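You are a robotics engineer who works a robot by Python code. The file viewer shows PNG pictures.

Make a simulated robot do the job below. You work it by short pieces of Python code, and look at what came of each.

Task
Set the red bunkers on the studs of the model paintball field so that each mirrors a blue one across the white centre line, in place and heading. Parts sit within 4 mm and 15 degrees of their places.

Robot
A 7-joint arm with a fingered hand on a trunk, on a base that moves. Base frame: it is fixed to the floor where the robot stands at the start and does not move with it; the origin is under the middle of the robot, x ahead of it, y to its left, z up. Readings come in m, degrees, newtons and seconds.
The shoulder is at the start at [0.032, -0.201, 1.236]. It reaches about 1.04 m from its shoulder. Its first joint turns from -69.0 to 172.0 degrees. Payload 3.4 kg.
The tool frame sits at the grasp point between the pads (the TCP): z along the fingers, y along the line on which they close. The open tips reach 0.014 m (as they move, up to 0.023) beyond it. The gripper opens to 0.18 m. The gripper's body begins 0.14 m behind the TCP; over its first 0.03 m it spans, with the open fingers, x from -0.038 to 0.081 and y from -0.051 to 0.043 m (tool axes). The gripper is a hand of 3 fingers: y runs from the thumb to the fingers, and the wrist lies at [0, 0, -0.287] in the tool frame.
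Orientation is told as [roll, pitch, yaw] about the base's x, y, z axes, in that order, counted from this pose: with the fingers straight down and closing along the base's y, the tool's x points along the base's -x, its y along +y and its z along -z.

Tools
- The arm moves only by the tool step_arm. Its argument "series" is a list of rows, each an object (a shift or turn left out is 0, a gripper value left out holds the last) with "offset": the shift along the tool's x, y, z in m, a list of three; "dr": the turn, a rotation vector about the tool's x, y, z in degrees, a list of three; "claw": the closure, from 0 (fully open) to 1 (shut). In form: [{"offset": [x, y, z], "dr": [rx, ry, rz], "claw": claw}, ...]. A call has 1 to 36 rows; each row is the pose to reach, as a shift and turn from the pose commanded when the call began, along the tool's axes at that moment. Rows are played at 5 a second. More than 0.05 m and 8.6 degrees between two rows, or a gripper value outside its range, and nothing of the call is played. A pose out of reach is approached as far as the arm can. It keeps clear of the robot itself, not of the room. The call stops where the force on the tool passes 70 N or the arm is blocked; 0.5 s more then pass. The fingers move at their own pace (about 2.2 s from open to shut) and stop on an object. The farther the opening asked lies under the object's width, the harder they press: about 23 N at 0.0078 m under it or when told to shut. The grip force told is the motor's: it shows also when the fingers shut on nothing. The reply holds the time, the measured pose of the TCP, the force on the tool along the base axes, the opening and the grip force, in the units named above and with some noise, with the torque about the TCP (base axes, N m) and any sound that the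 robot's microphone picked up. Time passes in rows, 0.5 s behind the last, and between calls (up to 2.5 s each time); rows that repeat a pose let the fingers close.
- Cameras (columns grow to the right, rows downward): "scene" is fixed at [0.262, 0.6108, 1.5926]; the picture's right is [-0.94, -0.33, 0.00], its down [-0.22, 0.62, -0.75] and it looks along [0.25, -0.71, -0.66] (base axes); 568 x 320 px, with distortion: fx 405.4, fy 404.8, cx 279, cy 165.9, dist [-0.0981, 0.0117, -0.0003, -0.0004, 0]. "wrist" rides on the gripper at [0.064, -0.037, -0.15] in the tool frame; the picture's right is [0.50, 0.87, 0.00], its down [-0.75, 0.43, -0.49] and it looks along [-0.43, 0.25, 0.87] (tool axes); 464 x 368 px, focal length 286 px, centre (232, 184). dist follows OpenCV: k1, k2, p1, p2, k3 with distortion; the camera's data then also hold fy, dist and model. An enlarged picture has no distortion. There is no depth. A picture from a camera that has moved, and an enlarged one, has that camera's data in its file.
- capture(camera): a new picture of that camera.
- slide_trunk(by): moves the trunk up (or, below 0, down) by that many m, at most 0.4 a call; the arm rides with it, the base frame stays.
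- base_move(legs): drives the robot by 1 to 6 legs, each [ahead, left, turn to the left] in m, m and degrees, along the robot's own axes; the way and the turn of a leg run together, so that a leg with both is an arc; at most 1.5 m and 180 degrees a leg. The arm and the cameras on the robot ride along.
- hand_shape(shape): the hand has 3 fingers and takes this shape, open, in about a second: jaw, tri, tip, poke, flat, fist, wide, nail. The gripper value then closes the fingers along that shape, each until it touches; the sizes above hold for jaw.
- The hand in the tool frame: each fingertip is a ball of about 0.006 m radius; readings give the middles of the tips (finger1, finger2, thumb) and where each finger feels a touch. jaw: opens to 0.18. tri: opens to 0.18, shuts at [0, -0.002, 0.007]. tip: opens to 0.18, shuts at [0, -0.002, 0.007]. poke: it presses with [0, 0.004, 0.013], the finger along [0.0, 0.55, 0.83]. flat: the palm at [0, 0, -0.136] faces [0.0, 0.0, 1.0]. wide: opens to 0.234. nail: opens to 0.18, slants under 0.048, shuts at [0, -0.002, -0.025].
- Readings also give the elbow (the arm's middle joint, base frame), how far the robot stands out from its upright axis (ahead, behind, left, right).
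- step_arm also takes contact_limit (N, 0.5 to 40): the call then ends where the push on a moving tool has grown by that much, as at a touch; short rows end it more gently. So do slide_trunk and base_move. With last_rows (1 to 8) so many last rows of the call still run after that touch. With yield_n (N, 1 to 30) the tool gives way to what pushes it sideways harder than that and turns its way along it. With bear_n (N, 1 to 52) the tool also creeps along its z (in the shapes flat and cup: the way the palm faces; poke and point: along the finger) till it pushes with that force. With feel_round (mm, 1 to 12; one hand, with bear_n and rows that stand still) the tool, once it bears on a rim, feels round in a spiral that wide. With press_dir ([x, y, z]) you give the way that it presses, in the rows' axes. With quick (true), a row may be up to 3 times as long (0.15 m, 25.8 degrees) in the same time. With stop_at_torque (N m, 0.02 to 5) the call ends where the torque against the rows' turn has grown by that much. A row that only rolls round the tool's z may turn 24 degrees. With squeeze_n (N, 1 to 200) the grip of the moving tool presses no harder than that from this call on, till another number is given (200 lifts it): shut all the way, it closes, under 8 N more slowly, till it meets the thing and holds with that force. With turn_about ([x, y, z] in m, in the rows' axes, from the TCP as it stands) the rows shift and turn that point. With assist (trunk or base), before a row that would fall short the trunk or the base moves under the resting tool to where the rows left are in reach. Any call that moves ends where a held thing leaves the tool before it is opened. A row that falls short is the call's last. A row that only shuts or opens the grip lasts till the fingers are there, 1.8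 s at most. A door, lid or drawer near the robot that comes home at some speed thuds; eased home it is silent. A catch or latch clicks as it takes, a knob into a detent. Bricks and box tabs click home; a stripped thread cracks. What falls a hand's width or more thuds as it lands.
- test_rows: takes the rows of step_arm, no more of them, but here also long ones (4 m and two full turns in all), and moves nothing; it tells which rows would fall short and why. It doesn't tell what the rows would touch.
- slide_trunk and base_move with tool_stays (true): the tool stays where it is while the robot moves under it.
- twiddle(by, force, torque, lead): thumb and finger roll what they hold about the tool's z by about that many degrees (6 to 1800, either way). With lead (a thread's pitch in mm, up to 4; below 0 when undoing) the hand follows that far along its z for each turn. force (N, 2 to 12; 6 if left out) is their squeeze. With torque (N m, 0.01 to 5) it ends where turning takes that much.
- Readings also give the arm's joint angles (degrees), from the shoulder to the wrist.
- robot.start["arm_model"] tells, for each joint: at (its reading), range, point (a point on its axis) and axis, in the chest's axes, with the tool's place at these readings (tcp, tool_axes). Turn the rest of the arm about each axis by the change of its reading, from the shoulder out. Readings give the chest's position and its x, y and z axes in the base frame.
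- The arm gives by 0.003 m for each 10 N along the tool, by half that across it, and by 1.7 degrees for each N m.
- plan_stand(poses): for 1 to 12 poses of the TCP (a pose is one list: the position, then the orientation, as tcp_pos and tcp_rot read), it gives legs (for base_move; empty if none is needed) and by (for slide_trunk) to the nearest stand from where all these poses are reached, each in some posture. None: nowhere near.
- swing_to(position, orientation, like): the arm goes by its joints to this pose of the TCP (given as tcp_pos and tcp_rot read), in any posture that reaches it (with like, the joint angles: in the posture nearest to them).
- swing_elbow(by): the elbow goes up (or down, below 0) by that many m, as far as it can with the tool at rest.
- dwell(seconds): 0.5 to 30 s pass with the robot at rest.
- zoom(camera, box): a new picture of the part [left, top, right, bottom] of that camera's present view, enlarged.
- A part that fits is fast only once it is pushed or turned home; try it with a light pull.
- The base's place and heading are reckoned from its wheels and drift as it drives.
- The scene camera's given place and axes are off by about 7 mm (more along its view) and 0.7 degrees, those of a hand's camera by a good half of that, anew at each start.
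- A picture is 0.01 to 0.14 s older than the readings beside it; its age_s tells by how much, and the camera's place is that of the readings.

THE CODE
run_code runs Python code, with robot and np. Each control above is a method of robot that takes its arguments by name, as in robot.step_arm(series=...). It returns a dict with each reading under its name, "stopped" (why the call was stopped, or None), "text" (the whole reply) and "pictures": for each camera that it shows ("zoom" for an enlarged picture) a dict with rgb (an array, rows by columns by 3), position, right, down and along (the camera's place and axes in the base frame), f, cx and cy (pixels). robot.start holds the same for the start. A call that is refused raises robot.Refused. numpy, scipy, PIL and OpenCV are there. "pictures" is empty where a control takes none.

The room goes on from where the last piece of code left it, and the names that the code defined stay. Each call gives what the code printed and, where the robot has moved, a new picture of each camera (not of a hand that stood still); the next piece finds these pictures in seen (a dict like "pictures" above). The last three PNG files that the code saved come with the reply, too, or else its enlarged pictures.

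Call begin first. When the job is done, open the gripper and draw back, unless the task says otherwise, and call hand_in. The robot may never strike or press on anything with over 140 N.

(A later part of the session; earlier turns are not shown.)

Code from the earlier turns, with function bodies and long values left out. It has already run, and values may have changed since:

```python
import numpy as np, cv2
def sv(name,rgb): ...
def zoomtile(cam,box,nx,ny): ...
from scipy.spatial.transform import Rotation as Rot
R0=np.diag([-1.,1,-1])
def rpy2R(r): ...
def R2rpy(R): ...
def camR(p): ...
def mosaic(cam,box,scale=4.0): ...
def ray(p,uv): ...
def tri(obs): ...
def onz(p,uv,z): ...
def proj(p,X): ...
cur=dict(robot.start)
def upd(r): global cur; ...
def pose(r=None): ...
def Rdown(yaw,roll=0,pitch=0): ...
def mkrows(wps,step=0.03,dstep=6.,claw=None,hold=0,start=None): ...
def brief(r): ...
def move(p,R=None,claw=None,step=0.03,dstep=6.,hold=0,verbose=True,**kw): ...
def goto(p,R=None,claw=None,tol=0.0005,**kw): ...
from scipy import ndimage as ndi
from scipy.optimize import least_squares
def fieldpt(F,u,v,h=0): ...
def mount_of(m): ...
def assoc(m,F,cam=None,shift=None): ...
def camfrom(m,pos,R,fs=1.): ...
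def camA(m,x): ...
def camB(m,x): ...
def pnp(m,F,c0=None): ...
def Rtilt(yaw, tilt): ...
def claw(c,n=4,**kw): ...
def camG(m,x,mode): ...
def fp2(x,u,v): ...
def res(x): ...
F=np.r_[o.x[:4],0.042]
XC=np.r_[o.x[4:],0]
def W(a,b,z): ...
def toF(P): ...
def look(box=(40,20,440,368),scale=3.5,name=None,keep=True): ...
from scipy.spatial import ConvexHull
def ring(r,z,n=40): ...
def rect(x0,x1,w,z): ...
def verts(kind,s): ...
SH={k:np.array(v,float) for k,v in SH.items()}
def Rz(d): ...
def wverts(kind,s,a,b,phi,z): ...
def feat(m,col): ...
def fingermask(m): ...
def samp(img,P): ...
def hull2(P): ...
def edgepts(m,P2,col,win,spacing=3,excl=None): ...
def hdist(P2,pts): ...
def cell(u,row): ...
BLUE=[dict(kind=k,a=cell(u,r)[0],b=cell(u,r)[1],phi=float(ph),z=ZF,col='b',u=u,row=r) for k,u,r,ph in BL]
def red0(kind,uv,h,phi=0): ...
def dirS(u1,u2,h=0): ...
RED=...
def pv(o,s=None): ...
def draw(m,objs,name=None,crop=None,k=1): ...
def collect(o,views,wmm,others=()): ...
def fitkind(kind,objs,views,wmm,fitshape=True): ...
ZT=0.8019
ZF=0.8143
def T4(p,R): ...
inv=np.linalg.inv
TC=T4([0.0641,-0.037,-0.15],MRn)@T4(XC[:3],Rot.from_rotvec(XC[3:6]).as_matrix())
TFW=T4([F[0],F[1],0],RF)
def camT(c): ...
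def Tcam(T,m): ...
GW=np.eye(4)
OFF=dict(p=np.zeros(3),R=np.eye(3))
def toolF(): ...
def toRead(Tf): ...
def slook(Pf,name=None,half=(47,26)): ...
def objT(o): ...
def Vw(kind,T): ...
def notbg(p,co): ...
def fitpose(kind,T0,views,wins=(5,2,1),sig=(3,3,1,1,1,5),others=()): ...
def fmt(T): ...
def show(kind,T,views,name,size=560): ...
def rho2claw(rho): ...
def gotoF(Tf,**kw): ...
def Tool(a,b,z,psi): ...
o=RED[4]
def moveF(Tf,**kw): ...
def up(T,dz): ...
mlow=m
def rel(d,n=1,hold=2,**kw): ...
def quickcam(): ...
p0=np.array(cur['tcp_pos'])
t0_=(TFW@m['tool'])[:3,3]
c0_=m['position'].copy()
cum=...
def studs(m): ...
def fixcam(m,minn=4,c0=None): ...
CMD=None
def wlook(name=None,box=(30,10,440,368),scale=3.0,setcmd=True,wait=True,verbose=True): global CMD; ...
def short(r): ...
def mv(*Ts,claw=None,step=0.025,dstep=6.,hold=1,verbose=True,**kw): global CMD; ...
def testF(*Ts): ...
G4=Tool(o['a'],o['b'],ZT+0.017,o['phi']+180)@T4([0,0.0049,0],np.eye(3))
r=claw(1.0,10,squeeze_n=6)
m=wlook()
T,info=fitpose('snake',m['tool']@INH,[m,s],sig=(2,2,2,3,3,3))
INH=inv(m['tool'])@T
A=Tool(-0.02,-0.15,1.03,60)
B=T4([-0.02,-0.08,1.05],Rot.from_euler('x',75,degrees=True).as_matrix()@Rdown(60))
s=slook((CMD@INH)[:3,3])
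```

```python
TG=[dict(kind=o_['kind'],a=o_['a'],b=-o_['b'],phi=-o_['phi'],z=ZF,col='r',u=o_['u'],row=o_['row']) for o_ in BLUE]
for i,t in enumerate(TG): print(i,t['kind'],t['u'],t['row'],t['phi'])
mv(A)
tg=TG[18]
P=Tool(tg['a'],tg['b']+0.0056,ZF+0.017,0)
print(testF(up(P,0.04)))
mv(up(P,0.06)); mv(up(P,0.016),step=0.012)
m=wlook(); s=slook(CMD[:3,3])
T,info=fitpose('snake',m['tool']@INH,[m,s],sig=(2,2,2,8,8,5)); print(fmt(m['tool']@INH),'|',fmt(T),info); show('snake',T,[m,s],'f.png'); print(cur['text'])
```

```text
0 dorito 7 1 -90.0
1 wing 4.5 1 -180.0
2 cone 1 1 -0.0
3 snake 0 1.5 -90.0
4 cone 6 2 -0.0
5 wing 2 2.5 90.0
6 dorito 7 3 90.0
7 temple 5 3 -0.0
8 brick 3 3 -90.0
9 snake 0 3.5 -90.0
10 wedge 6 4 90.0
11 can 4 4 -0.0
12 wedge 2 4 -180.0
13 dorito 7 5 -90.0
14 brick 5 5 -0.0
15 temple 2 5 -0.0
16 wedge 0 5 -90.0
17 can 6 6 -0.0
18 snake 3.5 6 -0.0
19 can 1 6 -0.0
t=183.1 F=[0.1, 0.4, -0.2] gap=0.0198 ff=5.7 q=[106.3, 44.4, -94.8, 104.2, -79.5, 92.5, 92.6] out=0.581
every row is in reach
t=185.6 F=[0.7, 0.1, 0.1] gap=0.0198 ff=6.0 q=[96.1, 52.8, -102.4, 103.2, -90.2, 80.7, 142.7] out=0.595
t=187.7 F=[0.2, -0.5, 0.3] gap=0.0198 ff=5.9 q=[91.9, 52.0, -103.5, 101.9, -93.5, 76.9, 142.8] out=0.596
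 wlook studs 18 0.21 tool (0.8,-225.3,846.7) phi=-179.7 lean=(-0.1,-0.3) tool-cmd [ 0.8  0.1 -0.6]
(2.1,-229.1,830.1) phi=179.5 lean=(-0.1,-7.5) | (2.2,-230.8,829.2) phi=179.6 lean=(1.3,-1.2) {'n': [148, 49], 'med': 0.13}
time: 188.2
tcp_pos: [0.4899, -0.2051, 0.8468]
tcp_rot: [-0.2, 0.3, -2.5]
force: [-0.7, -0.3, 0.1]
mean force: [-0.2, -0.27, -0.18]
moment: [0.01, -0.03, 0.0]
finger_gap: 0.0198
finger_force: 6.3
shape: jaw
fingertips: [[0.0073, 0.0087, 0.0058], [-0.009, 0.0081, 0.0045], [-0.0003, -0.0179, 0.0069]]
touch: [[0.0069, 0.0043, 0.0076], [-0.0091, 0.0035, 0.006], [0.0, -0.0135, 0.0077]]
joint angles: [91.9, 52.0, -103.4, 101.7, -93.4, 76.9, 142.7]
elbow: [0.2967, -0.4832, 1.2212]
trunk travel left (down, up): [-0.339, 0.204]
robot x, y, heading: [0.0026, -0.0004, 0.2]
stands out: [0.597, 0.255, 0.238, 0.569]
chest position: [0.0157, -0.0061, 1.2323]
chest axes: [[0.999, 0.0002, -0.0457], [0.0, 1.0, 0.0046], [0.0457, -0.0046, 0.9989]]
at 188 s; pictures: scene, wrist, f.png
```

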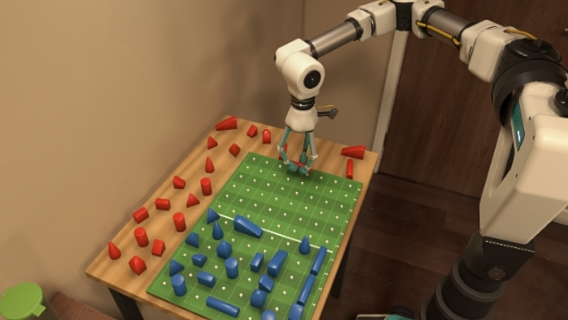

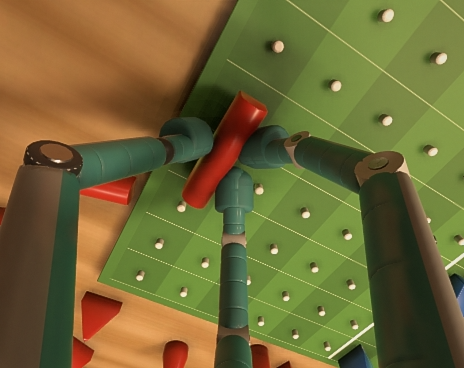

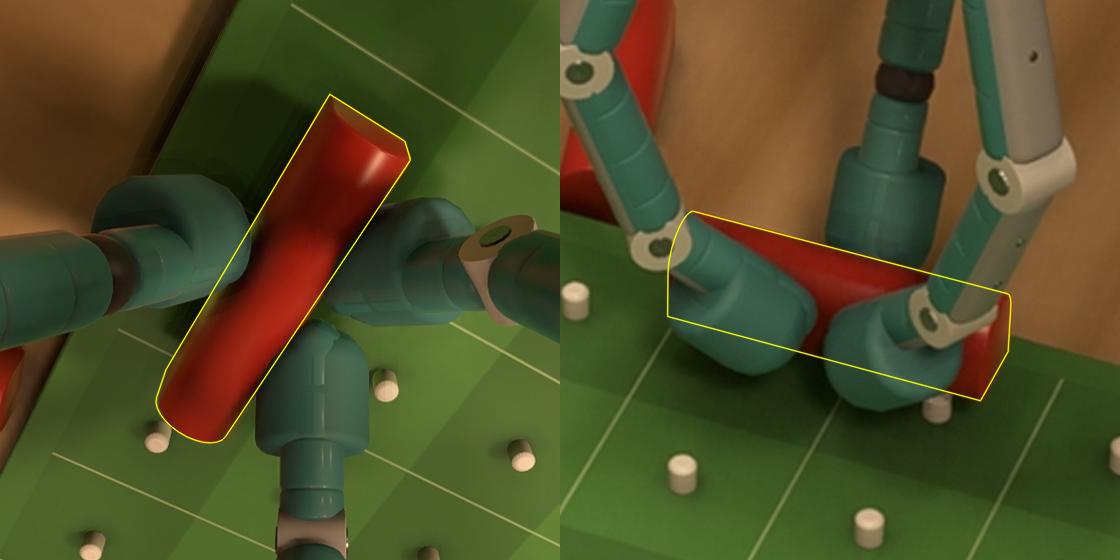

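```python
SYM=dict(can=None,cone=None,temple=90,brick=180,snake=180,dorito=120,wedge=360,wing=360)
def phiof(T): return np.degrees(np.arctan2(T[1,0],T[0,0]))
def target_for(tg,T):
    s=SYM[tg['kind']]; ph=phiof(T)
    if s is not None: ph=ph+((tg['phi']-ph+s/2)%s-s/2)
    return T4([tg['a'],tg['b'],ZF],Rz(ph))
def heldfit(kind,sig=(1.5,1.5,1,2,2,3),name='f.png',wins=(3,1.5,1),**kw):
    global INH
    m=wlook(**kw); s=slook((m['tool']@INH)[:3,3])
    T,info=fitpose(kind,m['tool']@INH,[m,s],sig=sig,wins=wins,others=OTH())
    print(' held',fmt(m['tool']@INH),'->',fmt(T),info)
    INH=inv(m['tool'])@T
    return T,m,s,show(kind,T,[m,s],name)
HELD=4; PLACED=[]
def OTH(): return [q for i,q in enumerate(RED) if i!=HELD]
INH=inv(m['tool'])@T
TT=target_for(tg,T)
mv(up(TT,0.009)@inv(INH),step=0.004)
T,m,s,_=heldfit('snake')
print('err',np.round((T[:3,3]-TT[:3,3])*1000,2))
```

```text
t=189.1 F=[0.0, -0.2, -0.4] gap=0.0198 ff=5.9 q=[91.7, 51.9, -103.9, 103.1, -95.6, 76.5, 144.2] out=0.589
 wlook studs 20 0.21 tool (-1.7,-225.7,840.7) phi=-179.1 lean=(1.1,-1.3) tool-cmd [ 0.2 -0.6  0.1]
 held (0.2,-231.5,823.4) phi=-179.9 lean=(0.0,-0.3) -> (0.2,-231.4,823.3) phi=-180.0 lean=(-0.0,-0.5) {'n': [151, 53], 'med': 0.12}
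err [ 0.17 -0.44  9.01]
at 190 s; pictures: scene, wrist, f.png
```

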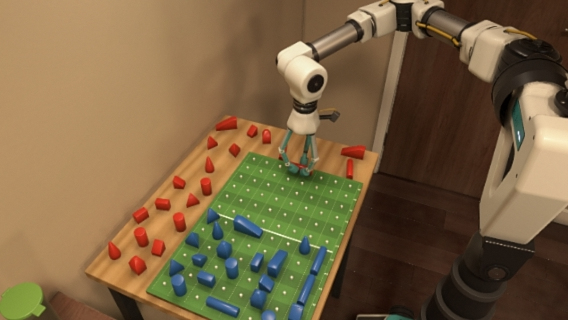

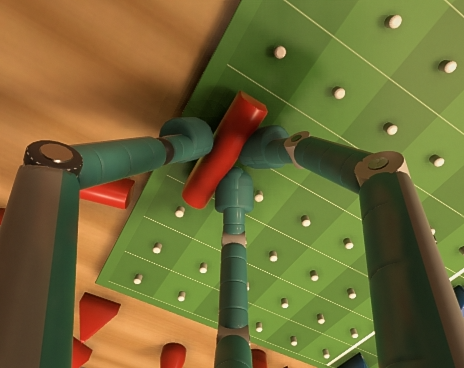

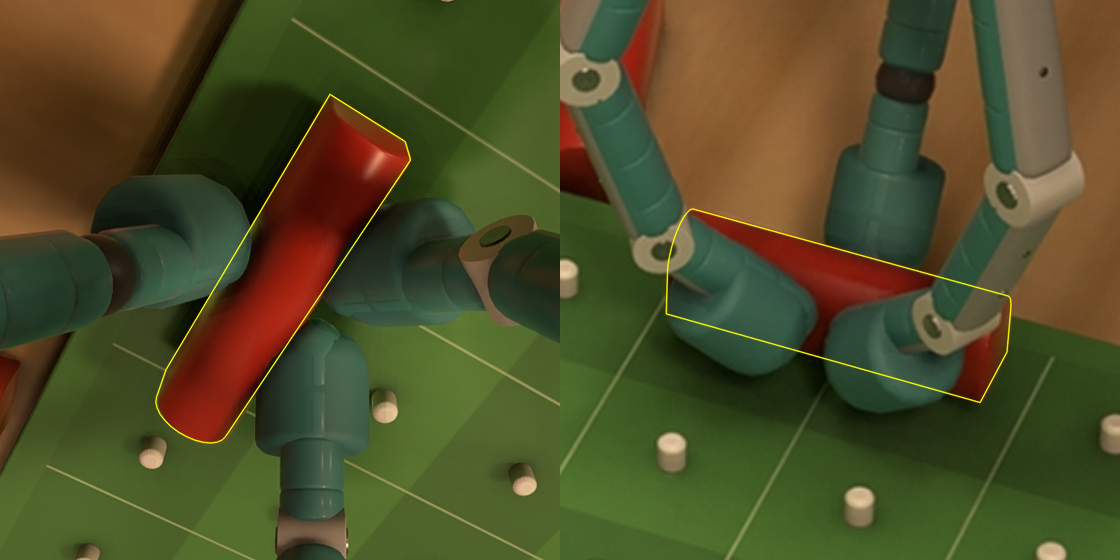

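```python
r=mv(up(CMD,-0.0105),step=0.001,contact_limit=3); print(r['text'])
T,m,s,_=heldfit('snake'); print(cur['text'])
print('err',np.round((T[:3,3]-TT[:3,3])*1000,2))
```

```text
t=192.1 F=[0.7, 0.5, -0.4] gap=0.0198 ff=5.8 q=[90.8, 51.7, -104.1, 102.7, -96.3, 75.7, 144.1] out=0.589
time: 192.1
tcp_pos: [0.4897, -0.2049, 0.8316]
tcp_rot: [-1.3, -0.9, -1.8]
force: [0.7, 0.5, -0.4]
moment: [-0.01, -0.03, -0.02]
finger_gap: 0.0198
finger_force: 5.8
shape: jaw
fingertips: [[0.0073, 0.0087, 0.0058], [-0.009, 0.0081, 0.0045], [-0.0003, -0.0179, 0.0069]]
touch: [[0.0068, 0.0038, 0.0074], [-0.0091, 0.004, 0.0062], [0.0003, -0.0145, 0.0084]]
joint angles: [90.8, 51.7, -104.1, 102.7, -96.3, 75.7, 144.1]
elbow: [0.2914, -0.4822, 1.2186]
joints allow a turn about the tool's z of: [30.0, -310.0]
trunk travel left (down, up): [-0.339, 0.204]
robot x, y, heading: [0.0026, -0.0004, 0.2]
stands out: [0.589, 0.255, 0.238, 0.568]
chest position: [0.0157, -0.006, 1.2323]
chest axes: [[0.999, 0.0002, -0.0456], [0.0, 1.0, 0.0046], [0.0456, -0.0046, 0.9989]]
 wlook studs 19 0.28 tool (-1.8,-226.0,831.2) phi=-179.1 lean=(1.1,-1.3) tool-cmd [-0.1 -0.3  0.9]
 held (0.0,-231.7,813.8) phi=-180.0 lean=(-0.0,-0.5) -> (-0.2,-231.0,814.1) phi=-178.9 lean=(-0.0,-2.0) {'n': [150, 51], 'med': 0.15}
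time: 192.6
tcp_pos: [0.4897, -0.2048, 0.8315]
tcp_rot: [-1.3, -0.8, -1.8]
force: [0.1, 1.1, 0.1]
mean force: [-0.51, -0.02, 0.14]
moment: [0.01, 0.0, 0.02]
finger_gap: 0.0198
finger_force: 5.8
shape: jaw
fingertips: [[0.0073, 0.0087, 0.0058], [-0.009, 0.0081, 0.0045], [-0.0003, -0.0179, 0.0069]]
touch: [[0.0072, 0.0047, 0.0069], [-0.0083, 0.004, 0.006], [-0.0003, -0.0135, 0.0077]]
joint angles: [90.8, 51.7, -104.1, 102.7, -96.3, 75.7, 144.1]
elbow: [0.2914, -0.4822, 1.2186]
trunk travel left (down, up): [-0.339, 0.204]
robot x, y, heading: [0.0026, -0.0004, 0.2]
stands out: [0.589, 0.255, 0.238, 0.568]
chest position: [0.0156, -0.0061, 1.2323]
chest axes: [[0.999, 0.0002, -0.0456], [0.0, 1.0, 0.0046], [0.0456, -0.0046, 0.9989]]
err [-0.17 -0.04 -0.24]
at 193 s; pictures: scene, wrist, f.png
```

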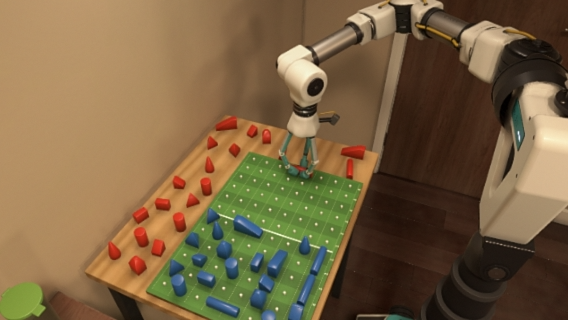

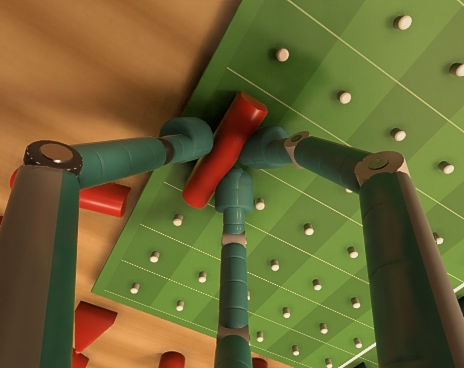

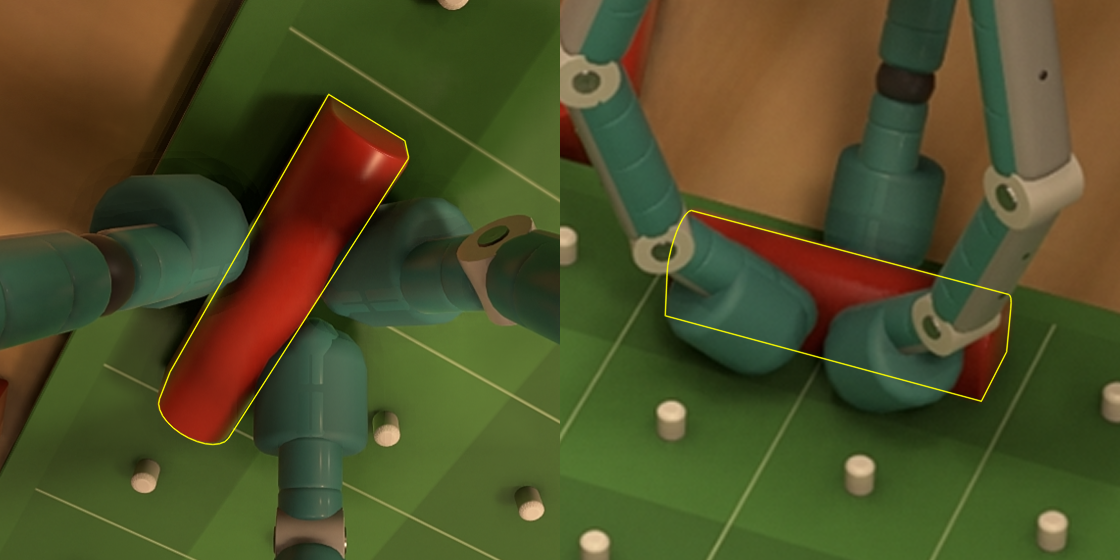

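```python
r=mv(up(CMD,-0.004),step=0.001,contact_limit=3); print(fmt(CMD))
upd(robot.dwell(seconds=0.5)); print(short(cur))
r=claw(rho2claw(0.026),3); print(short(r), r['fingertips'])
mv(up(CMD,0.012),step=0.004); mv(up(CMD,0.04),step=0.015)
m=wlook(); s=slook(TT[:3,3])
T,info=fitpose('snake',TT,[m,s],sig=(2,2,2,3,3,3),wins=(3,1.5,1),others=OTH()); print(fmt(T),info); show('snake',T,[m,s],'f.png');
```

```text
t=193.9 F=[0.9, 0.1, -0.3] gap=0.0203 ff=6.2 q=[90.9, 51.6, -104.2, 102.6, -96.2, 75.7, 144.1] out=0.589 STOP: stopped in row 4: the force on the tool changed by as much as was asked; the commanded pose now lies on the row's line, as far along as the tool got
(-1.5,-225.6,831.0) phi=-179.1 lean=(1.1,-1.3)
t=194.4 F=[-0.19, -0.34, 0.53] gap=0.0203 ff=5.6 q=[90.9, 51.6, -104.2, 102.6, -96.3, 75.7, 144.1] out=0.589
t=196.0 F=[-0.03, -0.05, 0.23] gap=0.0388 ff=0.0 q=[90.9, 51.6, -104.2, 102.7, -96.3, 75.7, 144.1] out=0.589 [[0.0216, 0.0145, 0.0081], [-0.0218, 0.0132, 0.0081], [0.0003, -0.0269, 0.0067]]
t=197.5 F=[0.1, 0.0, -0.5] gap=0.0388 ff=0.1 q=[91.8, 51.9, -103.6, 103.2, -95.5, 76.8, 144.2] out=0.589
t=198.5 F=[-0.8, -0.2, -0.1] gap=0.0388 ff=0.1 q=[94.7, 52.9, -101.5, 104.6, -92.9, 80.7, 143.9] out=0.587
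 wlook studs 27 0.18 tool (-1.9,-225.6,882.3) phi=-179.1 lean=(1.1,-1.3) tool-cmd [-0.4 -0.1 -0.7]
(0.2,-231.2,814.1) phi=179.9 lean=(0.4,-1.8) {'n': [225, 178], 'med': 0.08}
at 199 s; pictures: scene, wrist, f.png
```

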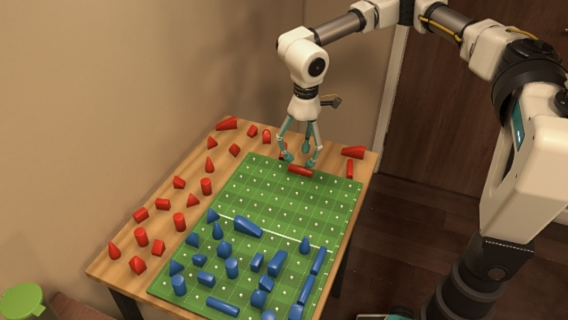

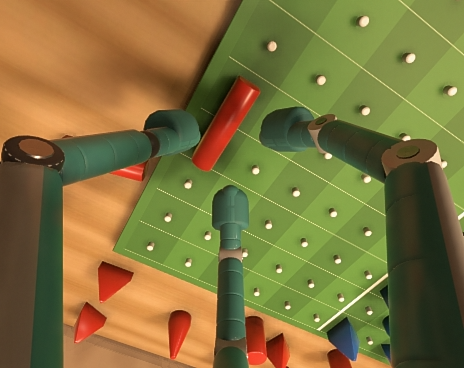

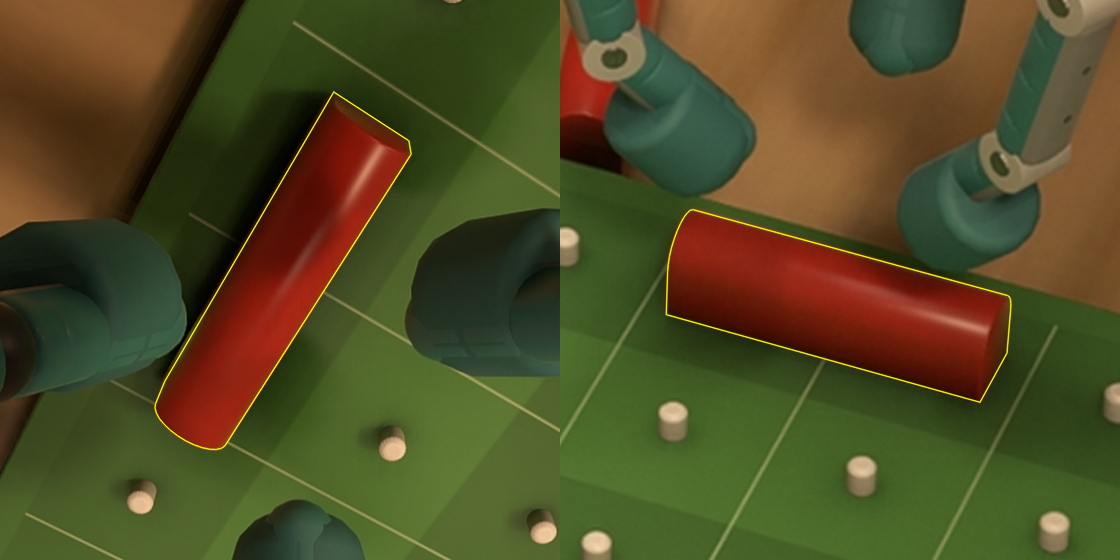

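```python
from scipy.spatial import cKDTree
RED[4].update(a=T[0,3],b=T[1,3],phi=phiof(T),z=ZF); DONE={18:4}; HELD=None
def surf(kind,d=0.0012):
    V=verts(kind,SH[kind]); h=ConvexHull(V); P=[]
    for s in h.simplices:
        A,B,C=V[s]; n=int(max(np.linalg.norm(B-A),np.linalg.norm(C-A),np.linalg.norm(C-B))/d)+1
        i,j=np.meshgrid(np.arange(n+1),np.arange(n+1)); k=i+j<=n
        P.append(A+np.outer(i[k]/n,B-A)+np.outer(j[k]/n,C-A))
    P=np.vstack(P); _,ix=np.unique(np.round(P/d*1.2).astype(int),axis=0,return_index=True); return P[ix]
SURF={k:surf(k) for k in SH}; TREE={k:cKDTree(v) for k,v in SURF.items()}; EQ={k:ConvexHull(verts(k,SH[k])).equations for k in SH}
FDIR=np.array([[0.866,0.5],[-0.866,0.5],[0,-1.]])
def fspheres(rhos,bulb=True):
    out=[]
    for d,rho in zip(FDIR,rhos):
        B=np.array([0.0232,-0.139]); E=np.array([rho,0.007]); L1,L2=0.0728,0.0901; D=np.linalg.norm(E-B); u=(E-B)/D
        x=(L1*L1-L2*L2+D*D)/(2*D); K=B+u*x+np.array([u[1],-u[0]])*np.sqrt(max(L1*L1-x*x,0))
        ax=(K-E)/L2; nrm=np.array([-ax[1],ax[0]])
        S=[(E+ax*t,0.0062) for t in np.arange(0,0.09,0.005)]+[(K,0.009)]
        if bulb: S+=[(E+ax*t+nrm*0.005,0.011) for t in (0.005,0.01,0.015)]
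        out+=[[q[0]*d[0],q[0]*d[1],q[1],r] for q,r in S]
    return np.array(out)
def clearance(Tt,rhos,objs,bulb=True,sweep=(0,0.008,0.016,0.025,0.04),board=False):
    S=fspheres(rhos,bulb); P0=S[:,:3]@Tt[:3,:3].T+Tt[:3,3]
    P=np.vstack([P0+[0,0,z] for z in sweep]); rad=np.tile(S[:,3],len(sweep)); k=P[:,2]<0.885; P=P[k];rad=rad[k]
    best=(0.03,None)
    for q in objs:
        if np.hypot(q['a']-Tt[0,3],q['b']-Tt[1,3])>0.12: continue
        L=(P-[q['a'],q['b'],q['z']])@Rz(q['phi'])
        pl=(L@EQ[q['kind']][:,:3].T+EQ[q['kind']][:,3]).max(1); kk=pl-rad<best[0]
        if not kk.any(): continue
        d=np.where(pl[kk]<0,pl[kk],TREE[q['kind']].query(L[kk])[0])-rad[kk]
        if d.min()<best[0]: best=(d.min(),(q['col'],q['kind'],q.get('u'),q.get('row')))
    if board:
        d=np.linalg.norm(np.maximum(np.c_[abs(P[:,0])-0.18,abs(P[:,1])-0.264,P[:,2]-ZF],0),axis=1)-rad
        if d.min()<best[0]: best=(d.min(),'board')
    return best
def touch_rho(kind,Tpt,pad=0.005):
    """Tpt: tool pose in piece frame -> radius at which each ball touches"""
    out=[]
    rs=np.arange(0.05,0.002,-0.0002)
    for d in FDIR:
        P=np.c_[rs*d[0],rs*d[1],np.full(len(rs),0.007)]@Tpt[:3,:3].T+Tpt[:3,3]
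        dd=TREE[kind].query(P)[0]; k=np.nonzero(dd<=pad)[0]; out.append(rs[k[0]] if len(k) else 0.002)
    return np.array(out)
def grasps(kind):
    """list of (label, tool pose in the piece frame)"""
    G=[]
    def add(lbl,psi,off,h): G.append((f"{lbl} psi{psi} h{h}",Tool(0,0,h/1000+0.007,psi)@T4([off[0]/1000,off[1]/1000,0],np.eye(3))))
    if kind=='can':
        for h in (20,30,38):
            for p in range(0,360,10): add('c',p,(0,0),h)
    if kind=='cone':
        for h in (11,18):
            for p in range(0,360,10): add('c',p,(0,0),h)
    if kind=='dorito':
        for h in (10,16):
            for p in (30,150,270): add('f',p,(0,0),h)
    if kind=='temple':
        for h in (18,26):
            for p in (0,90,180,270): add('f',p,(0,2.0),h)
    if kind=='brick':
        for h in (15,22):
            for p in (0,180): add('side',p,(0,4.9),h)
            for p in (90,270): add('end',p,(0,-5.5),h)
    if kind=='wedge':
        for h in (10,): add('end',270,(0,-1.0),h)
    if kind=='wing':
        for h in (15,):
            add('side',0,(5,5.5),h); add('side',180,(-5,5.5),h)
    if kind=='snake':
        for p in (0,180): add('side',p,(0,4.9),10)
    return G
for k in SH:
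    for l,g in grasps(k)[:4:1]:
        if k in('can','cone') and 'psi0' not in l: continue
        print(k,l,np.round(touch_rho(k,g)*1000,1),np.round(g[:3,3]*1000,1))
for i,t in enumerate(TG):
    res_=[]
    for l,g in grasps(t['kind']):
        rh=touch_rho(t['kind'],g); rr=[rh.max()+0.004]*3
        Tt=objT(t)@g
        c=clearance(Tt,rr,BLUE+[q for q in TG if q is not t]); cb=clearance(Tt,rr,BLUE); cn=clearance(Tt,rr,BLUE+[q for q in TG if q is not t],bulb=False)
        res_.append((round(c[0]*1000,1),round(cb[0]*1000,1),round(cn[0]*1000,1),l,c[1]))
    res_.sort(key=lambda x:-x[0]); print(i,t['kind'],t['u'],t['row'])
    for x in res_[:4]: print('     ',x)
```

```text
can c psi0 h20 [18.6 18.6 18.6] [ 0.  0. 27.]
cone c psi0 h11 [18.4 18.4 18.4] [ 0.  0. 18.]
temple f psi0 h18 [20.8 20.8 20. ] [ 0.  2. 25.]
temple f psi90 h18 [20.8 20.8 20. ] [-2.  0. 25.]
temple f psi180 h18 [20.8 20.8 20. ] [-0. -2. 25.]
temple f psi270 h18 [20.8 20.8 20. ] [ 2. -0. 25.]
brick side psi0 h15 [17.4 17.4 18.4] [ 0.   4.9 22. ]
brick side psi180 h15 [17.4 17.4 18.4] [-0.  -4.9 22. ]
brick end psi90 h15 [15.6 15.6 17. ] [ 5.5 -0.  22. ]
brick end psi270 h15 [15.6 15.6 17. ] [-5.5  0.  22. ]
wedge end psi270 h10 [19.  19.  17.4] [-1.  0. 17.]
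wing side psi0 h15 [20.4 20.4 21.2] [-5.   5.5 22. ]
wing side psi180 h15 [20.4 20.4 21.2] [-5.  -5.5 22. ]
snake side psi0 h10 [17.4 17.4 18.4] [ 0.   4.9 17. ]
snake side psi180 h10 [17.4 17.4 18.4] [-0.  -4.9 17. ]
dorito f psi30 h10 [15.6 15.6 15.6] [ 0.  0. 17.]
dorito f psi150 h10 [15.6 15.6 15.6] [ 0.  0. 17.]
dorito f psi270 h10 [15.6 15.6 15.6] [ 0.  0. 17.]
dorito f psi30 h16 [14.4 14.4 14.4] [ 0.  0. 23.]
0 dorito 7 1
      (np.float64(-4.0), np.float64(-4.0), np.float64(4.0), 'f psi30 h16', ('b', 'dorito', 7, 1))
      (np.float64(-4.0), np.float64(-4.0), np.float64(4.0), 'f psi150 h16', ('b', 'dorito', 7, 1))
      (np.float64(-4.0), np.float64(-4.0), np.float64(4.0), 'f psi270 h16', ('b', 'dorito', 7, 1))
      (np.float64(-6.9), np.float64(-6.9), np.float64(0.7), 'f psi30 h10', ('b', 'dorito', 7, 1))
1 wing 4.5 1
      (np.float64(-3.0), np.float64(-3.0), np.float64(2.2), 'side psi180 h15', ('b', 'wing', 4.5, 1))
      (np.float64(-9.8), np.float64(-9.8), np.float64(-1.2), 'side psi0 h15', ('b', 'wing', 4.5, 1))
2 cone 1 1
      (np.float64(4.7), np.float64(4.7), np.float64(10.7), 'c psi100 h18', ('b', 'cone', 1, 1))
      (np.float64(4.7), np.float64(4.7), np.float64(10.7), 'c psi220 h18', ('b', 'cone', 1, 1))
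      (np.float64(4.7), np.float64(4.7), np.float64(10.7), 'c psi340 h18', ('b', 'cone', 1, 1))
      (np.float64(3.3), np.float64(6.1), np.float64(11.8), 'c psi110 h18', ('r', 'snake', 0, 1.5))
3 snake 0 1.5
      (np.float64(2.8), np.float64(13.7), np.float64(10.8), 'side psi180 h10', ('r', 'cone', 1, 1))
      (np.float64(-1.5), np.float64(13.7), np.float64(5.5), 'side psi0 h10', ('r', 'cone', 1, 1))
4 cone 6 2
      (np.float64(13.1), 30.0, np.float64(21.5), 'c psi30 h18', ('r', 'dorito', 7, 1))
      (np.float64(13.1), 30.0, np.float64(21.5), 'c psi150 h18', ('r', 'dorito', 7, 1))
      (np.float64(13.1), 30.0, np.float64(21.5), 'c psi270 h18', ('r', 'dorito', 7, 1))
      (np.float64(10.9), 30.0, np.float64(19.1), 'c psi20 h18', ('r', 'dorito', 7, 1))
5 wing 2 2.5
      (np.float64(-1.0), 30.0, np.float64(6.2), 'side psi180 h15', ('r', 'brick', 3, 3))
      (np.float64(-7.8), 30.0, np.float64(1.8), 'side psi0 h15', ('r', 'brick', 3, 3))
6 dorito 7 3
      (np.float64(10.9), 30.0, np.float64(16.5), 'f psi30 h16', ('r', 'cone', 6, 2))
      (np.float64(10.9), 30.0, np.float64(16.5), 'f psi150 h16', ('r', 'cone', 6, 2))
      (np.float64(10.9), 30.0, np.float64(16.5), 'f psi270 h16', ('r', 'cone', 6, 2))
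      (np.float64(8.5), 30.0, np.float64(14.0), 'f psi30 h10', ('r', 'cone', 6, 2))
7 temple 5 3
      (np.float64(7.0), 30.0, np.float64(14.7), 'f psi0 h26', ('r', 'cone', 6, 2))
      (np.float64(7.0), 30.0, np.float64(14.7), 'f psi270 h26', ('r', 'cone', 6, 2))
      (np.float64(4.9), 30.0, np.float64(12.2), 'f psi0 h18', ('r', 'cone', 6, 2))
      (np.float64(4.0), 30.0, np.float64(12.2), 'f psi270 h18', ('r', 'wedge', 6, 4))
8 brick 3 3
      (np.float64(-2.5), 30.0, np.float64(6.5), 'side psi180 h22', ('r', 'wedge', 2, 4))
      (np.float64(-3.8), 30.0, np.float64(3.9), 'side psi180 h15', ('r', 'wedge', 2, 4))
      (np.float64(-7.2), 30.0, np.float64(1.6), 'end psi90 h22', ('r', 'wing', 2, 2.5))
      (np.float64(-7.3), 30.0, np.float64(-0.3), 'end psi90 h15', ('r', 'wing', 2, 2.5))
9 snake 0 3.5
      (np.float64(12.0), 30.0, np.float64(17.4), 'side psi0 h10', ('r', 'wedge', 0, 5))
      (np.float64(12.0), 30.0, np.float64(17.4), 'side psi180 h10', ('r', 'wedge', 0, 5))
10 wedge 6 4
      (np.float64(2.1), 30.0, np.float64(7.6), 'end psi270 h10', ('r', 'temple', 5, 3))
11 can 4 4
      (np.float64(15.9), 30.0, np.float64(21.8), 'c psi70 h38', ('r', 'brick', 5, 5))
      (np.float64(15.9), 30.0, np.float64(21.8), 'c psi80 h38', ('r', 'brick', 3, 3))
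      (np.float64(15.9), 30.0, np.float64(21.8), 'c psi190 h38', ('r', 'brick', 5, 5))
      (np.float64(15.9), 30.0, np.float64(21.8), 'c psi200 h38', ('r', 'brick', 3, 3))
12 wedge 2 4
      (np.float64(-8.7), 30.0, np.float64(-3.7), 'end psi270 h10', ('r', 'temple', 2, 5))
13 dorito 7 5
      (np.float64(7.3), 30.0, np.float64(8.8), 'f psi30 h16', ('r', 'can', 6, 6))
      (np.float64(7.3), 30.0, np.float64(8.8), 'f psi150 h16', ('r', 'can', 6, 6))
      (np.float64(7.3), 30.0, np.float64(8.8), 'f psi270 h16', ('r', 'can', 6, 6))
      (np.float64(6.1), 30.0, np.float64(6.1), 'f psi30 h10', ('r', 'can', 6, 6))
14 brick 5 5
      (np.float64(10.1), 30.0, np.float64(14.1), 'end psi90 h22', ('r', 'can', 4, 4))
      (np.float64(9.9), 30.0, np.float64(11.8), 'end psi90 h15', ('r', 'snake', 3.5, 6))
      (np.float64(9.5), 30.0, np.float64(14.1), 'end psi270 h22', ('r', 'wedge', 6, 4))
      (np.float64(9.0), 30.0, np.float64(11.7), 'end psi270 h15', ('r', 'wedge', 6, 4))
15 temple 2 5
      (np.float64(7.6), 30.0, np.float64(11.6), 'f psi0 h18', ('r', 'wedge', 2, 4))
      (np.float64(7.6), 30.0, np.float64(11.6), 'f psi0 h26', ('r', 'wedge', 2, 4))
      (np.float64(0.5), 30.0, np.float64(6.6), 'f psi90 h26', ('r', 'can', 1, 6))
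      (np.float64(-0.7), 30.0, np.float64(4.3), 'f psi90 h18', ('r', 'wedge', 2, 4))
16 wedge 0 5
      (np.float64(-14.2), 30.0, np.float64(-6.9), 'end psi270 h10', ('r', 'snake', 0, 3.5))
17 can 6 6
      (np.float64(21.7), 30.0, np.float64(26.1), 'c psi50 h38', ('r', 'brick', 5, 5))
      (np.float64(21.7), 30.0, np.float64(26.1), 'c psi170 h38', ('r', 'brick', 5, 5))
      (np.float64(21.7), 30.0, np.float64(26.1), 'c psi290 h38', ('r', 'brick', 5, 5))
      (np.float64(21.3), 30.0, np.float64(29.8), 'c psi40 h38', ('r', 'dorito', 7, 5))
18 snake 3.5 6
      (30.0, 30.0, 30.0, 'side psi180 h10', None)
      (np.float64(9.6), 30.0, np.float64(15.5), 'side psi0 h10', ('r', 'brick', 5, 5))
19 can 1 6
      (np.float64(22.7), 30.0, np.float64(28.3), 'c psi70 h38', ('r', 'wedge', 0, 5))
      (np.float64(22.7), 30.0, np.float64(28.3), 'c psi190 h38', ('r', 'wedge', 0, 5))
      (np.float64(22.7), 30.0, np.float64(28.3), 'c psi310 h38', ('r', 'wedge', 0, 5))
      (np.float64(19.9), 30.0, np.float64(24.5), 'c psi60 h38', ('r', 'temple', 2, 5))
at 199 s; pictures: none, as the robot has not moved
```

```python
def psi_of(T):
    R=T[:3,:3]; z=-R[:,2]; ax=np.cross([0,0,1.],z); n=np.linalg.norm(ax)
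    tv=ax/n*np.arcsin(min(n,1)) if n>1e-9 else np.zeros(3)
    Ru=Rot.from_rotvec(-tv).as_matrix()@R@R0
    return np.degrees(np.arctan2(Ru[1,0],Ru[0,0])),tv
def unwrap_near(p,ref): return ref+((p-ref+180)%360-180)
def curpsi():
    p,_=psi_of(CMD); return unwrap_near(p,135-cur['joint angles'][6])
def path_to(T,psi=None,zs=0.915,amax=0.2):
    p0=curpsi(); _,tv0=psi_of(CMD); p1,tv1=psi_of(T); p1=unwrap_near(p1,130 if psi is None else psi)
    A=CMD[:3,3].copy(); B=T[:3,3].copy(); wp=[]
    zs=max(zs,B[2])
    if A[2]<zs: A[2]=zs; wp.append(T4(A,CMD[:3,:3]))
    if A[0]>amax: A[0]=amax; wp.append(T4(A,CMD[:3,:3]))
    B[2]=zs; B2=B.copy(); B2[0]=min(B[0],amax)
    n=int(max(1,np.ceil(abs(p1-p0)/30)))
    for i in range(1,n+1):
        f=i/n; wp.append(T4(A+(B2-A)*f,Rot.from_rotvec(tv0+(tv1-tv0)*f).as_matrix()@Rdown(p0+(p1-p0)*f)))
    if B[0]>amax: wp.append(T4(B,T[:3,:3]))
    return wp
def transit(T,psi=None,claw=None,zs=0.915,amax=0.2):
    wp=path_to(T,psi,zs,amax)
    t=robot.test_rows(series=mkrows([(w[:3,3],w[:3,:3]) for w in wp+[T]],0.15,31,start=(CMD[:3,3],CMD[:3,:3])))['text'].split('\n')[0]
    if 'every row' not in t: raise RuntimeError(t)
    r=mv(*wp,claw=claw,step=0.03,dstep=7.5)
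    if r['stopped']: raise RuntimeError('stopped')
def G(kind,lbl):
    return dict(grasps(kind))[lbl]
def mkg(psi,off,h): return Tool(0,0,h/1000+0.007,psi)@T4([off[0]/1000,off[1]/1000,0],np.eye(3))
def approach(i,g,psi=None,extra=0.007,hover=0.04,amax=0.2):
    global GR,PRE,HELD
    o=RED[i]; GR=g; Tg=objT(o)@g; rh=touch_rho(o['kind'],g); PRE=rh.max()+extra
    oth=[q for q in RED+BLUE if q is not o]
    print('pick',i,o['kind'],'psi',round(psi_of(Tg)[0]),'rho',np.round(rh*1000,1),'clear',clearance(Tg,[PRE]*3,oth,board=True),clearance(Tg,[PRE]*3,oth,bulb=False,board=True))
    transit(up(Tg,hover),psi,claw=rho2claw(PRE),amax=amax)
    mv(up(Tg,hover),step=0.015)
    return sight(i)
def sight(i):
    global CMD
    o=RED[i]; m=wlook(); oth=[q for q in RED if q is not o]
    if len(m['st'])>=10:
        s=slook(objT(o)[:3,3]); T,info=fitpose(o['kind'],objT(o),[m,s],sig=(3,3,0.5,0.5,0.5,5),others=oth); views=[m,s]
        print(' seen',fmt(objT(o)),'->',fmt(T),info); o['a'],o['b']=T[0,3],T[1,3]
        if SYM[o['kind']]: o['phi']=phiof(T)
    else:
        T,info=fitpose(o['kind'],objT(o),[m],sig=(3,3,1.5,0.5,0.5,3),others=oth); views=[m]
        print(' seen (wrist only)',fmt(objT(o)),'->',fmt(T),info)
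        CMD[:3,3]-=T[:3,3]-objT(o)[:3,3]
    return show(o['kind'],T,views,'a.png')
def grip(i,sq=6):
    global INH,HELD,CMD
    o=RED[i]; Tg=objT(o)@GR
    mv(up(Tg,max(0.0,CMD[2,3]-Tg[2,3]-0.005)),step=0.004,hold=0,verbose=False)
    r=mv(up(Tg,0.008),Tg,step=0.005,contact_limit=4)
    if r['stopped']: raise RuntimeError('touched on the way down')
    r=claw(1.0,8,squeeze_n=sq); print(short(r),r['fingertips'],[l for l in r['text'].split('\n') if l.startswith('touch')])
    HELD=i; INH=inv(GR); C0=CMD.copy()
    m=wlook(wait=False,setcmd=False); views=[m]
    if len(m['st'])>=10: views.append(slook(objT(o)[:3,3]))
    T,info=fitpose(o['kind'],m['tool']@INH,views,sig=(2,2,0.7,1,1,5),wins=(3,1.5,1),others=OTH()); INH=inv(m['tool'])@T
    print(' gripped',fmt(objT(o)),'->',fmt(T),info)
    im=show(o['kind'],T,views,'g.png')
    mv(up(CMD,0.008),step=0.004,hold=0,verbose=False); r=mv(up(CMD,0.03),step=0.012); print(r['fingertips'])
    return im
def hoverplace(j,psi=None,turn=0):
    global TT
    tg=TG[j]; TT=T4([tg['a']+0.00015,tg['b']-0.0002,ZF],Rz(tg['phi']+turn))
    Tt=TT@inv(INH); oth=BLUE+OTH(); rr=[PRE-0.003]*3
    print('place',j,tg['kind'],tg['u'],tg['row'],'psi',round(psi_of(Tt)[0]),'clear',clearance(Tt,rr,oth),clearance(Tt,rr,oth,bulb=False))
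    transit(up(Tt,0.06),psi,zs=max(0.915,Tt[2,3]+0.065))
    mv(up(Tt,0.055),step=0.015)
    T,m,s,im1=heldfit(tg['kind'],name=None,sig=(1.5,1.5,1,2,2,3))
    mv(up(TT,0.009)@inv(INH),step=0.008,contact_limit=4)
    for it in range(4):
        T,m,s,im=heldfit(tg['kind'],name=None,sig=(1,1,0.7,1.5,1.5,2),wins=(2,1))
        e=T[:3,3]-TT[:3,3]; ea=0 if SYM[tg['kind']] is None else (phiof(T)-phiof(TT)+180)%360-180
        print('  err',np.round(e*1000,2),round(ea,1))
        if np.hypot(e[0],e[1])<0.0006 and abs(ea)<1.0: break
        if it<3: mv(up(TT,0.009)@inv(INH),step=0.004,verbose=False)
    sv('h.png',np.vstack([im1,im]))
def seat(j):
    tg=TG[j]; dz=(CMD@INH)[2,3]-ZF
    r=mv(up(CMD,-dz-0.003),step=0.001,contact_limit=3)
    T,m,s,im=heldfit(tg['kind'],name='p.png',sig=(1.5,1.5,1.5,2,2,2),wins=(3,1.5,1))
    e=T[:3,3]-TT[:3,3]; print('  seat err',np.round(e*1000,2),short(cur))
    return e[2]<0.0015 and np.hypot(e[0],e[1])<0.0015
def release(j,extra=0.004):
    global HELD
    tg=TG[j]; i=HELD
    rh=touch_rho(tg['kind'],inv(INH)).max()
    r=claw(rho2claw(rh+extra),4); print(short(r),r['fingertips'])
    mv(up(CMD,0.012),step=0.003,hold=0,verbose=False); mv(up(CMD,0.05),step=0.012)
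    m=wlook(); s=slook(TT[:3,3])
    T,info=fitpose(tg['kind'],TT,[m,s],sig=(2,2,2,2,2,4),wins=(3,1.5,1),others=OTH())
    print('PLACED',j,tg['kind'],fmt(T),'err',np.round((T[:3,3]-TT[:3,3])*1000,2),'want phi',round(phiof(TT)),info)
    RED[i].update(a=T[0,3],b=T[1,3],phi=phiof(T),z=ZF,u=tg['u'],row=tg['row']); DONE[j]=i; HELD=None
    return show(tg['kind'],T,[m,s],'r.png')
approach(1,mkg(270,(0,-2.0),10),psi=-20);
```

```text
pick 1 wedge psi -20 rho [19.2 19.  16.4] clear (np.float64(0.011210593553132028), ('r', 'temple', None, None)) (np.float64(0.01644806639797242), ('r', 'temple', None, None))
t=201.9 F=[0.5, 0.2, -0.3] gap=0.0388 ff=0.1 q=[94.6, 41.0, -98.7, 50.0, -84.0, 85.3, 121.9] out=0.767
t=203.2 F=[-0.2, 0.9, 0.3] gap=0.0388 ff=0.1 q=[89.8, 40.1, -98.8, 48.4, -84.6, 80.4, 121.2] out=0.768
 wlook studs 0 None tool (212.7,-357.6,858.2) phi=159.6 lean=(-0.0,0.3) tool-cmd [ 1.5 -1.6 -0.7]
 seen (wrist only) (211.9,-354.2,801.9) phi=69.6 lean=(0.0,0.0) -> (213.3,-354.5,801.9) phi=69.5 lean=(-0.0,-0.1) {'n': [127], 'med': 0.06}
at 204 s; pictures: scene, wrist, a.png
```

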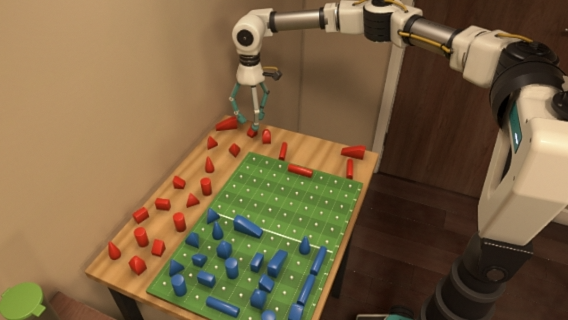

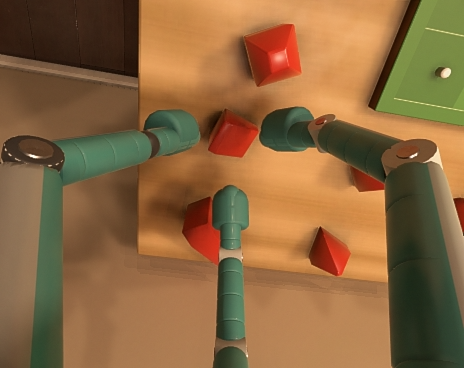

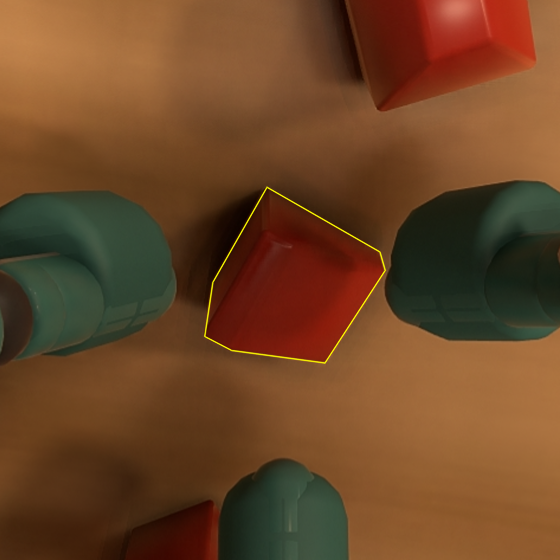

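```python
grip(1);
m=wlook(setcmd=False); T,info=fitpose('wedge',m['tool']@INH,[m],sig=(1,1,1,3,3,3),wins=(3,1.5,1)); print(fmt(m['tool']@INH),fmt(T),info); show('wedge',T,[m],'h.png');
```

```text
t=206.7 F=[0.3, -0.4, 1.3] gap=0.0388 ff=0.0 q=[86.4, 38.9, -99.0, 46.6, -85.1, 77.1, 121.3] out=0.768
t=209.3 F=[-0.06, 0.03, 0.28] gap=0.022 ff=6.3 q=[86.4, 38.9, -99.0, 46.6, -85.1, 77.1, 121.3] out=0.764 [[0.0159, 0.0088, 0.0074], [-0.0154, 0.0093, 0.0077], [-0.0004, -0.0157, 0.0073]] ['touch: [[0.0122, 0.0086, 0.0076], [-0.0127, 0.0091, 0.0086], [0.0002, -0.0121, 0.0065]]']
 wlook studs 0 None tool (212.4,-356.4,820.2) phi=159.1 lean=(0.2,-0.1) tool-cmd [ 1.2 -0.4  1.3]
 gripped (211.9,-354.2,801.9) phi=69.6 lean=(0.0,0.0) -> (212.6,-355.1,803.2) phi=69.0 lean=(-0.0,0.3) {'n': [80], 'med': 0.04}
t=211.7 F=[0.0, 0.6, 0.1] gap=0.0232 ff=5.7 q=[89.6, 40.0, -98.6, 48.8, -85.3, 80.4, 122.3] out=0.764
[[0.0159, 0.0088, 0.0074], [-0.0163, 0.0105, 0.0069], [-0.0004, -0.0157, 0.0073]]
 wlook studs 0 None tool (211.1,-355.0,858.6) phi=159.2 lean=(0.0,-0.2) tool-cmd [-0.1  1.   1.7]
(211.3,-353.8,841.6) phi=69.1 lean=(0.1,0.4) (211.5,-353.4,841.8) phi=69.6 lean=(0.1,1.4) {'n': [73], 'med': 0.03}
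at 212 s; pictures: scene, wrist, g.png, h.png
```

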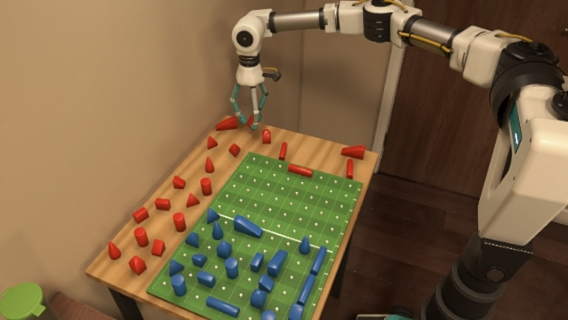

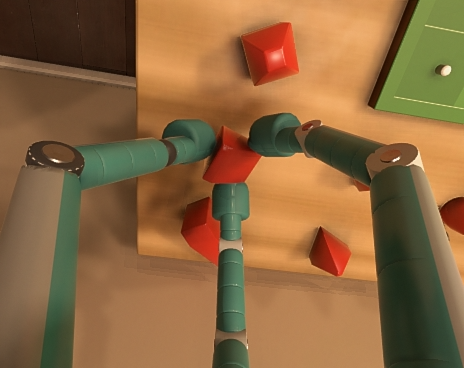

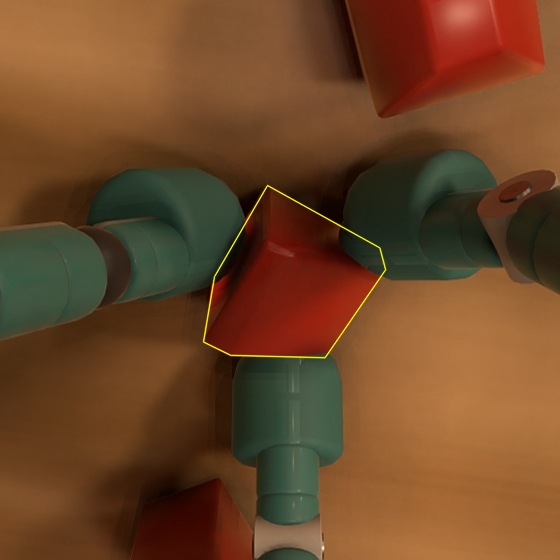

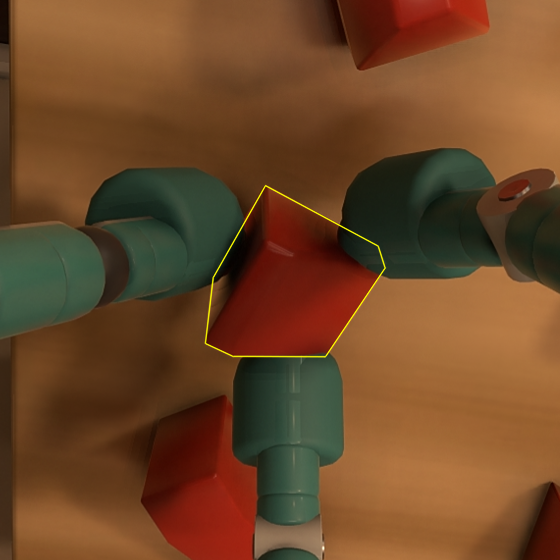

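```python
hoverplace(16,psi=180)
```

```text
place 16 wedge 0 5 psi -180 clear (0.03, None) (0.03, None)
Traceback (most recent call last):
  File "code35", line 2, in <module>
    hoverplace(16,psi=180)
    ~~~~~~~~~~^^^^^^^^^^^^
  File "code33", line 71, in hoverplace
    transit(up(Tt,0.06),psi,zs=max(0.915,Tt[2,3]+0.065))
    ~~~~~~~^^^^^^^^^^^^^^^^^^^^^^^^^^^^^^^^^^^^^^^^^^^^^
  File "code33", line 25, in transit
    if 'every row' not in t: raise RuntimeError(t)
                             ^^^^^^^^^^^^^^^^^^^^^
RuntimeError: would fall short: row 9, 10 (row 9: joint 6, 7 at its end (1 is at the shoulder); short by 0.029 m and 163.0 degrees; another posture of the arm reaches the last pose; with assist the robot looks for a place from which the rows are in reach)
at 212 s; pictures: scene, wrist
```

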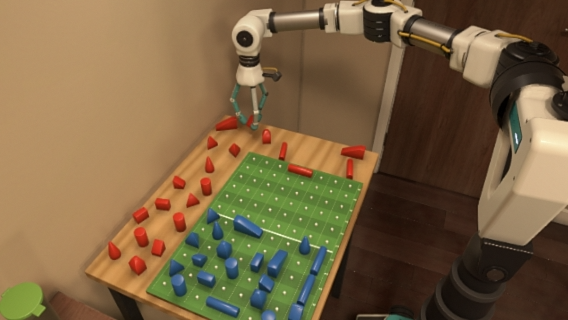

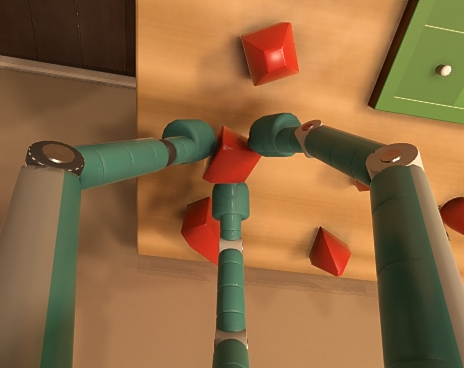

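```python
def unwrap_rows(rows):
    prev=np.zeros(3)
    for r_ in rows:
        v=np.array(r_['dr']); n=np.linalg.norm(v)
        if n>1e-6:
            alt=v*(1-360/n)
            if np.linalg.norm(alt-prev)<np.linalg.norm(v-prev): v=alt
        r_['dr']=[float(x) for x in v]; prev=v
    return rows
def testF(*Ts,full=False):
    t=robot.test_rows(series=unwrap_rows(mkrows([(T[:3,3],T[:3,:3]) for T in Ts],0.15,35,start=(CMD[:3,3],CMD[:3,:3]))))['text']
    return t if full else t.split('\n')[0]
def mv(*Ts,claw=None,step=0.025,dstep=6.,hold=1,verbose=True,**kw):
    global CMD
    S=CMD.copy()
    rows=mkrows([(T[:3,3],T[:3,:3]) for T in Ts],step,dstep,claw,hold,start=(S[:3,3],S[:3,:3]))
    rowT=[S@T4(r_['offset'],Rot.from_rotvec(r_['dr'],degrees=True).as_matrix()) for r_ in rows]
    while rowT:
        B=CMD.copy(); rr=[]
        while rowT and len(rr)<36:
            D=inv(B)@rowT[0]; rv=Rot.from_matrix(D[:3,:3]).as_rotvec(degrees=True)
            if np.linalg.norm(rv)>140: break
            last=rowT.pop(0); row={'offset':[float(x) for x in D[:3,3]],'dr':[float(x) for x in rv]}
            if claw is not None: row['claw']=float(claw)
            rr.append(row)
        r=upd(robot.step_arm(series=rr,**kw))
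        if r['stopped'] or 'short' in r['text'] or 'bear_n' in kw:
            if 'short' in r['text']: print(r['text'])
            CMD=toolF(); break
        CMD=last.copy()
    e=toolF()[:3,3]-CMD[:3,3]
    if np.linalg.norm(e)>0.006: print('!! off command by',np.round(e*1000,1), r['text'])
    if verbose or r['stopped']: print(short(r))
    return r
def transit(T,psi=None,claw=None,zs=0.915,amax=0.2):
    wp=path_to(T,psi,zs,amax)
    t=testF(*wp,T)
    if 'every row' not in t: raise RuntimeError(t)
    r=mv(*wp,claw=claw,step=0.03,dstep=7.)
    if r['stopped'] or 'short' in r['text']: raise RuntimeError('stopped')
hoverplace(16,psi=180)
```

```text
place 16 wedge 0 5 psi -180 clear (0.03, None) (0.03, None)
t=220.7 F=[0.1, -0.1, 0.0] gap=0.0234 ff=5.7 q=[95.7, 55.2, -97.9, 129.4, -92.3, 85.4, -13.0] out=0.455
t=221.5 F=[0.4, 0.7, 0.1] gap=0.0234 ff=6.4 q=[94.7, 54.8, -101.1, 128.9, -95.2, 82.6, -12.6] out=0.456
 wlook studs 8 0.19 tool (-147.8,-186.1,886.5) phi=-0.1 lean=(-0.2,-0.4) tool-cmd [-0.7  1.7  0.2]
 held (-147.6,-187.5,869.5) phi=-90.3 lean=(0.2,0.2) -> (-147.5,-188.1,870.1) phi=-90.0 lean=(-0.2,0.6) {'n': [62, 13], 'med': 0.04}
t=224.4 F=[-0.6, 0.8, -0.2] gap=0.0235 ff=5.9 q=[89.6, 54.7, -103.3, 127.1, -100.9, 78.8, -13.3] out=0.459
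 wlook studs 5 0.53 tool (-147.0,-187.8,839.7) phi=-0.1 lean=(-0.5,0.1) tool-cmd [ 0.1 -0.4  0. ]
 held (-146.8,-189.6,823.3) phi=-90.0 lean=(0.1,0.1) -> (-146.4,-189.5,823.2) phi=-89.9 lean=(-0.2,-0.3) {'n': [49, 28], 'med': 0.07}
  err [ 0.43 -0.35  8.88] 0.1
at 225 s; pictures: scene, wrist, h.png
```

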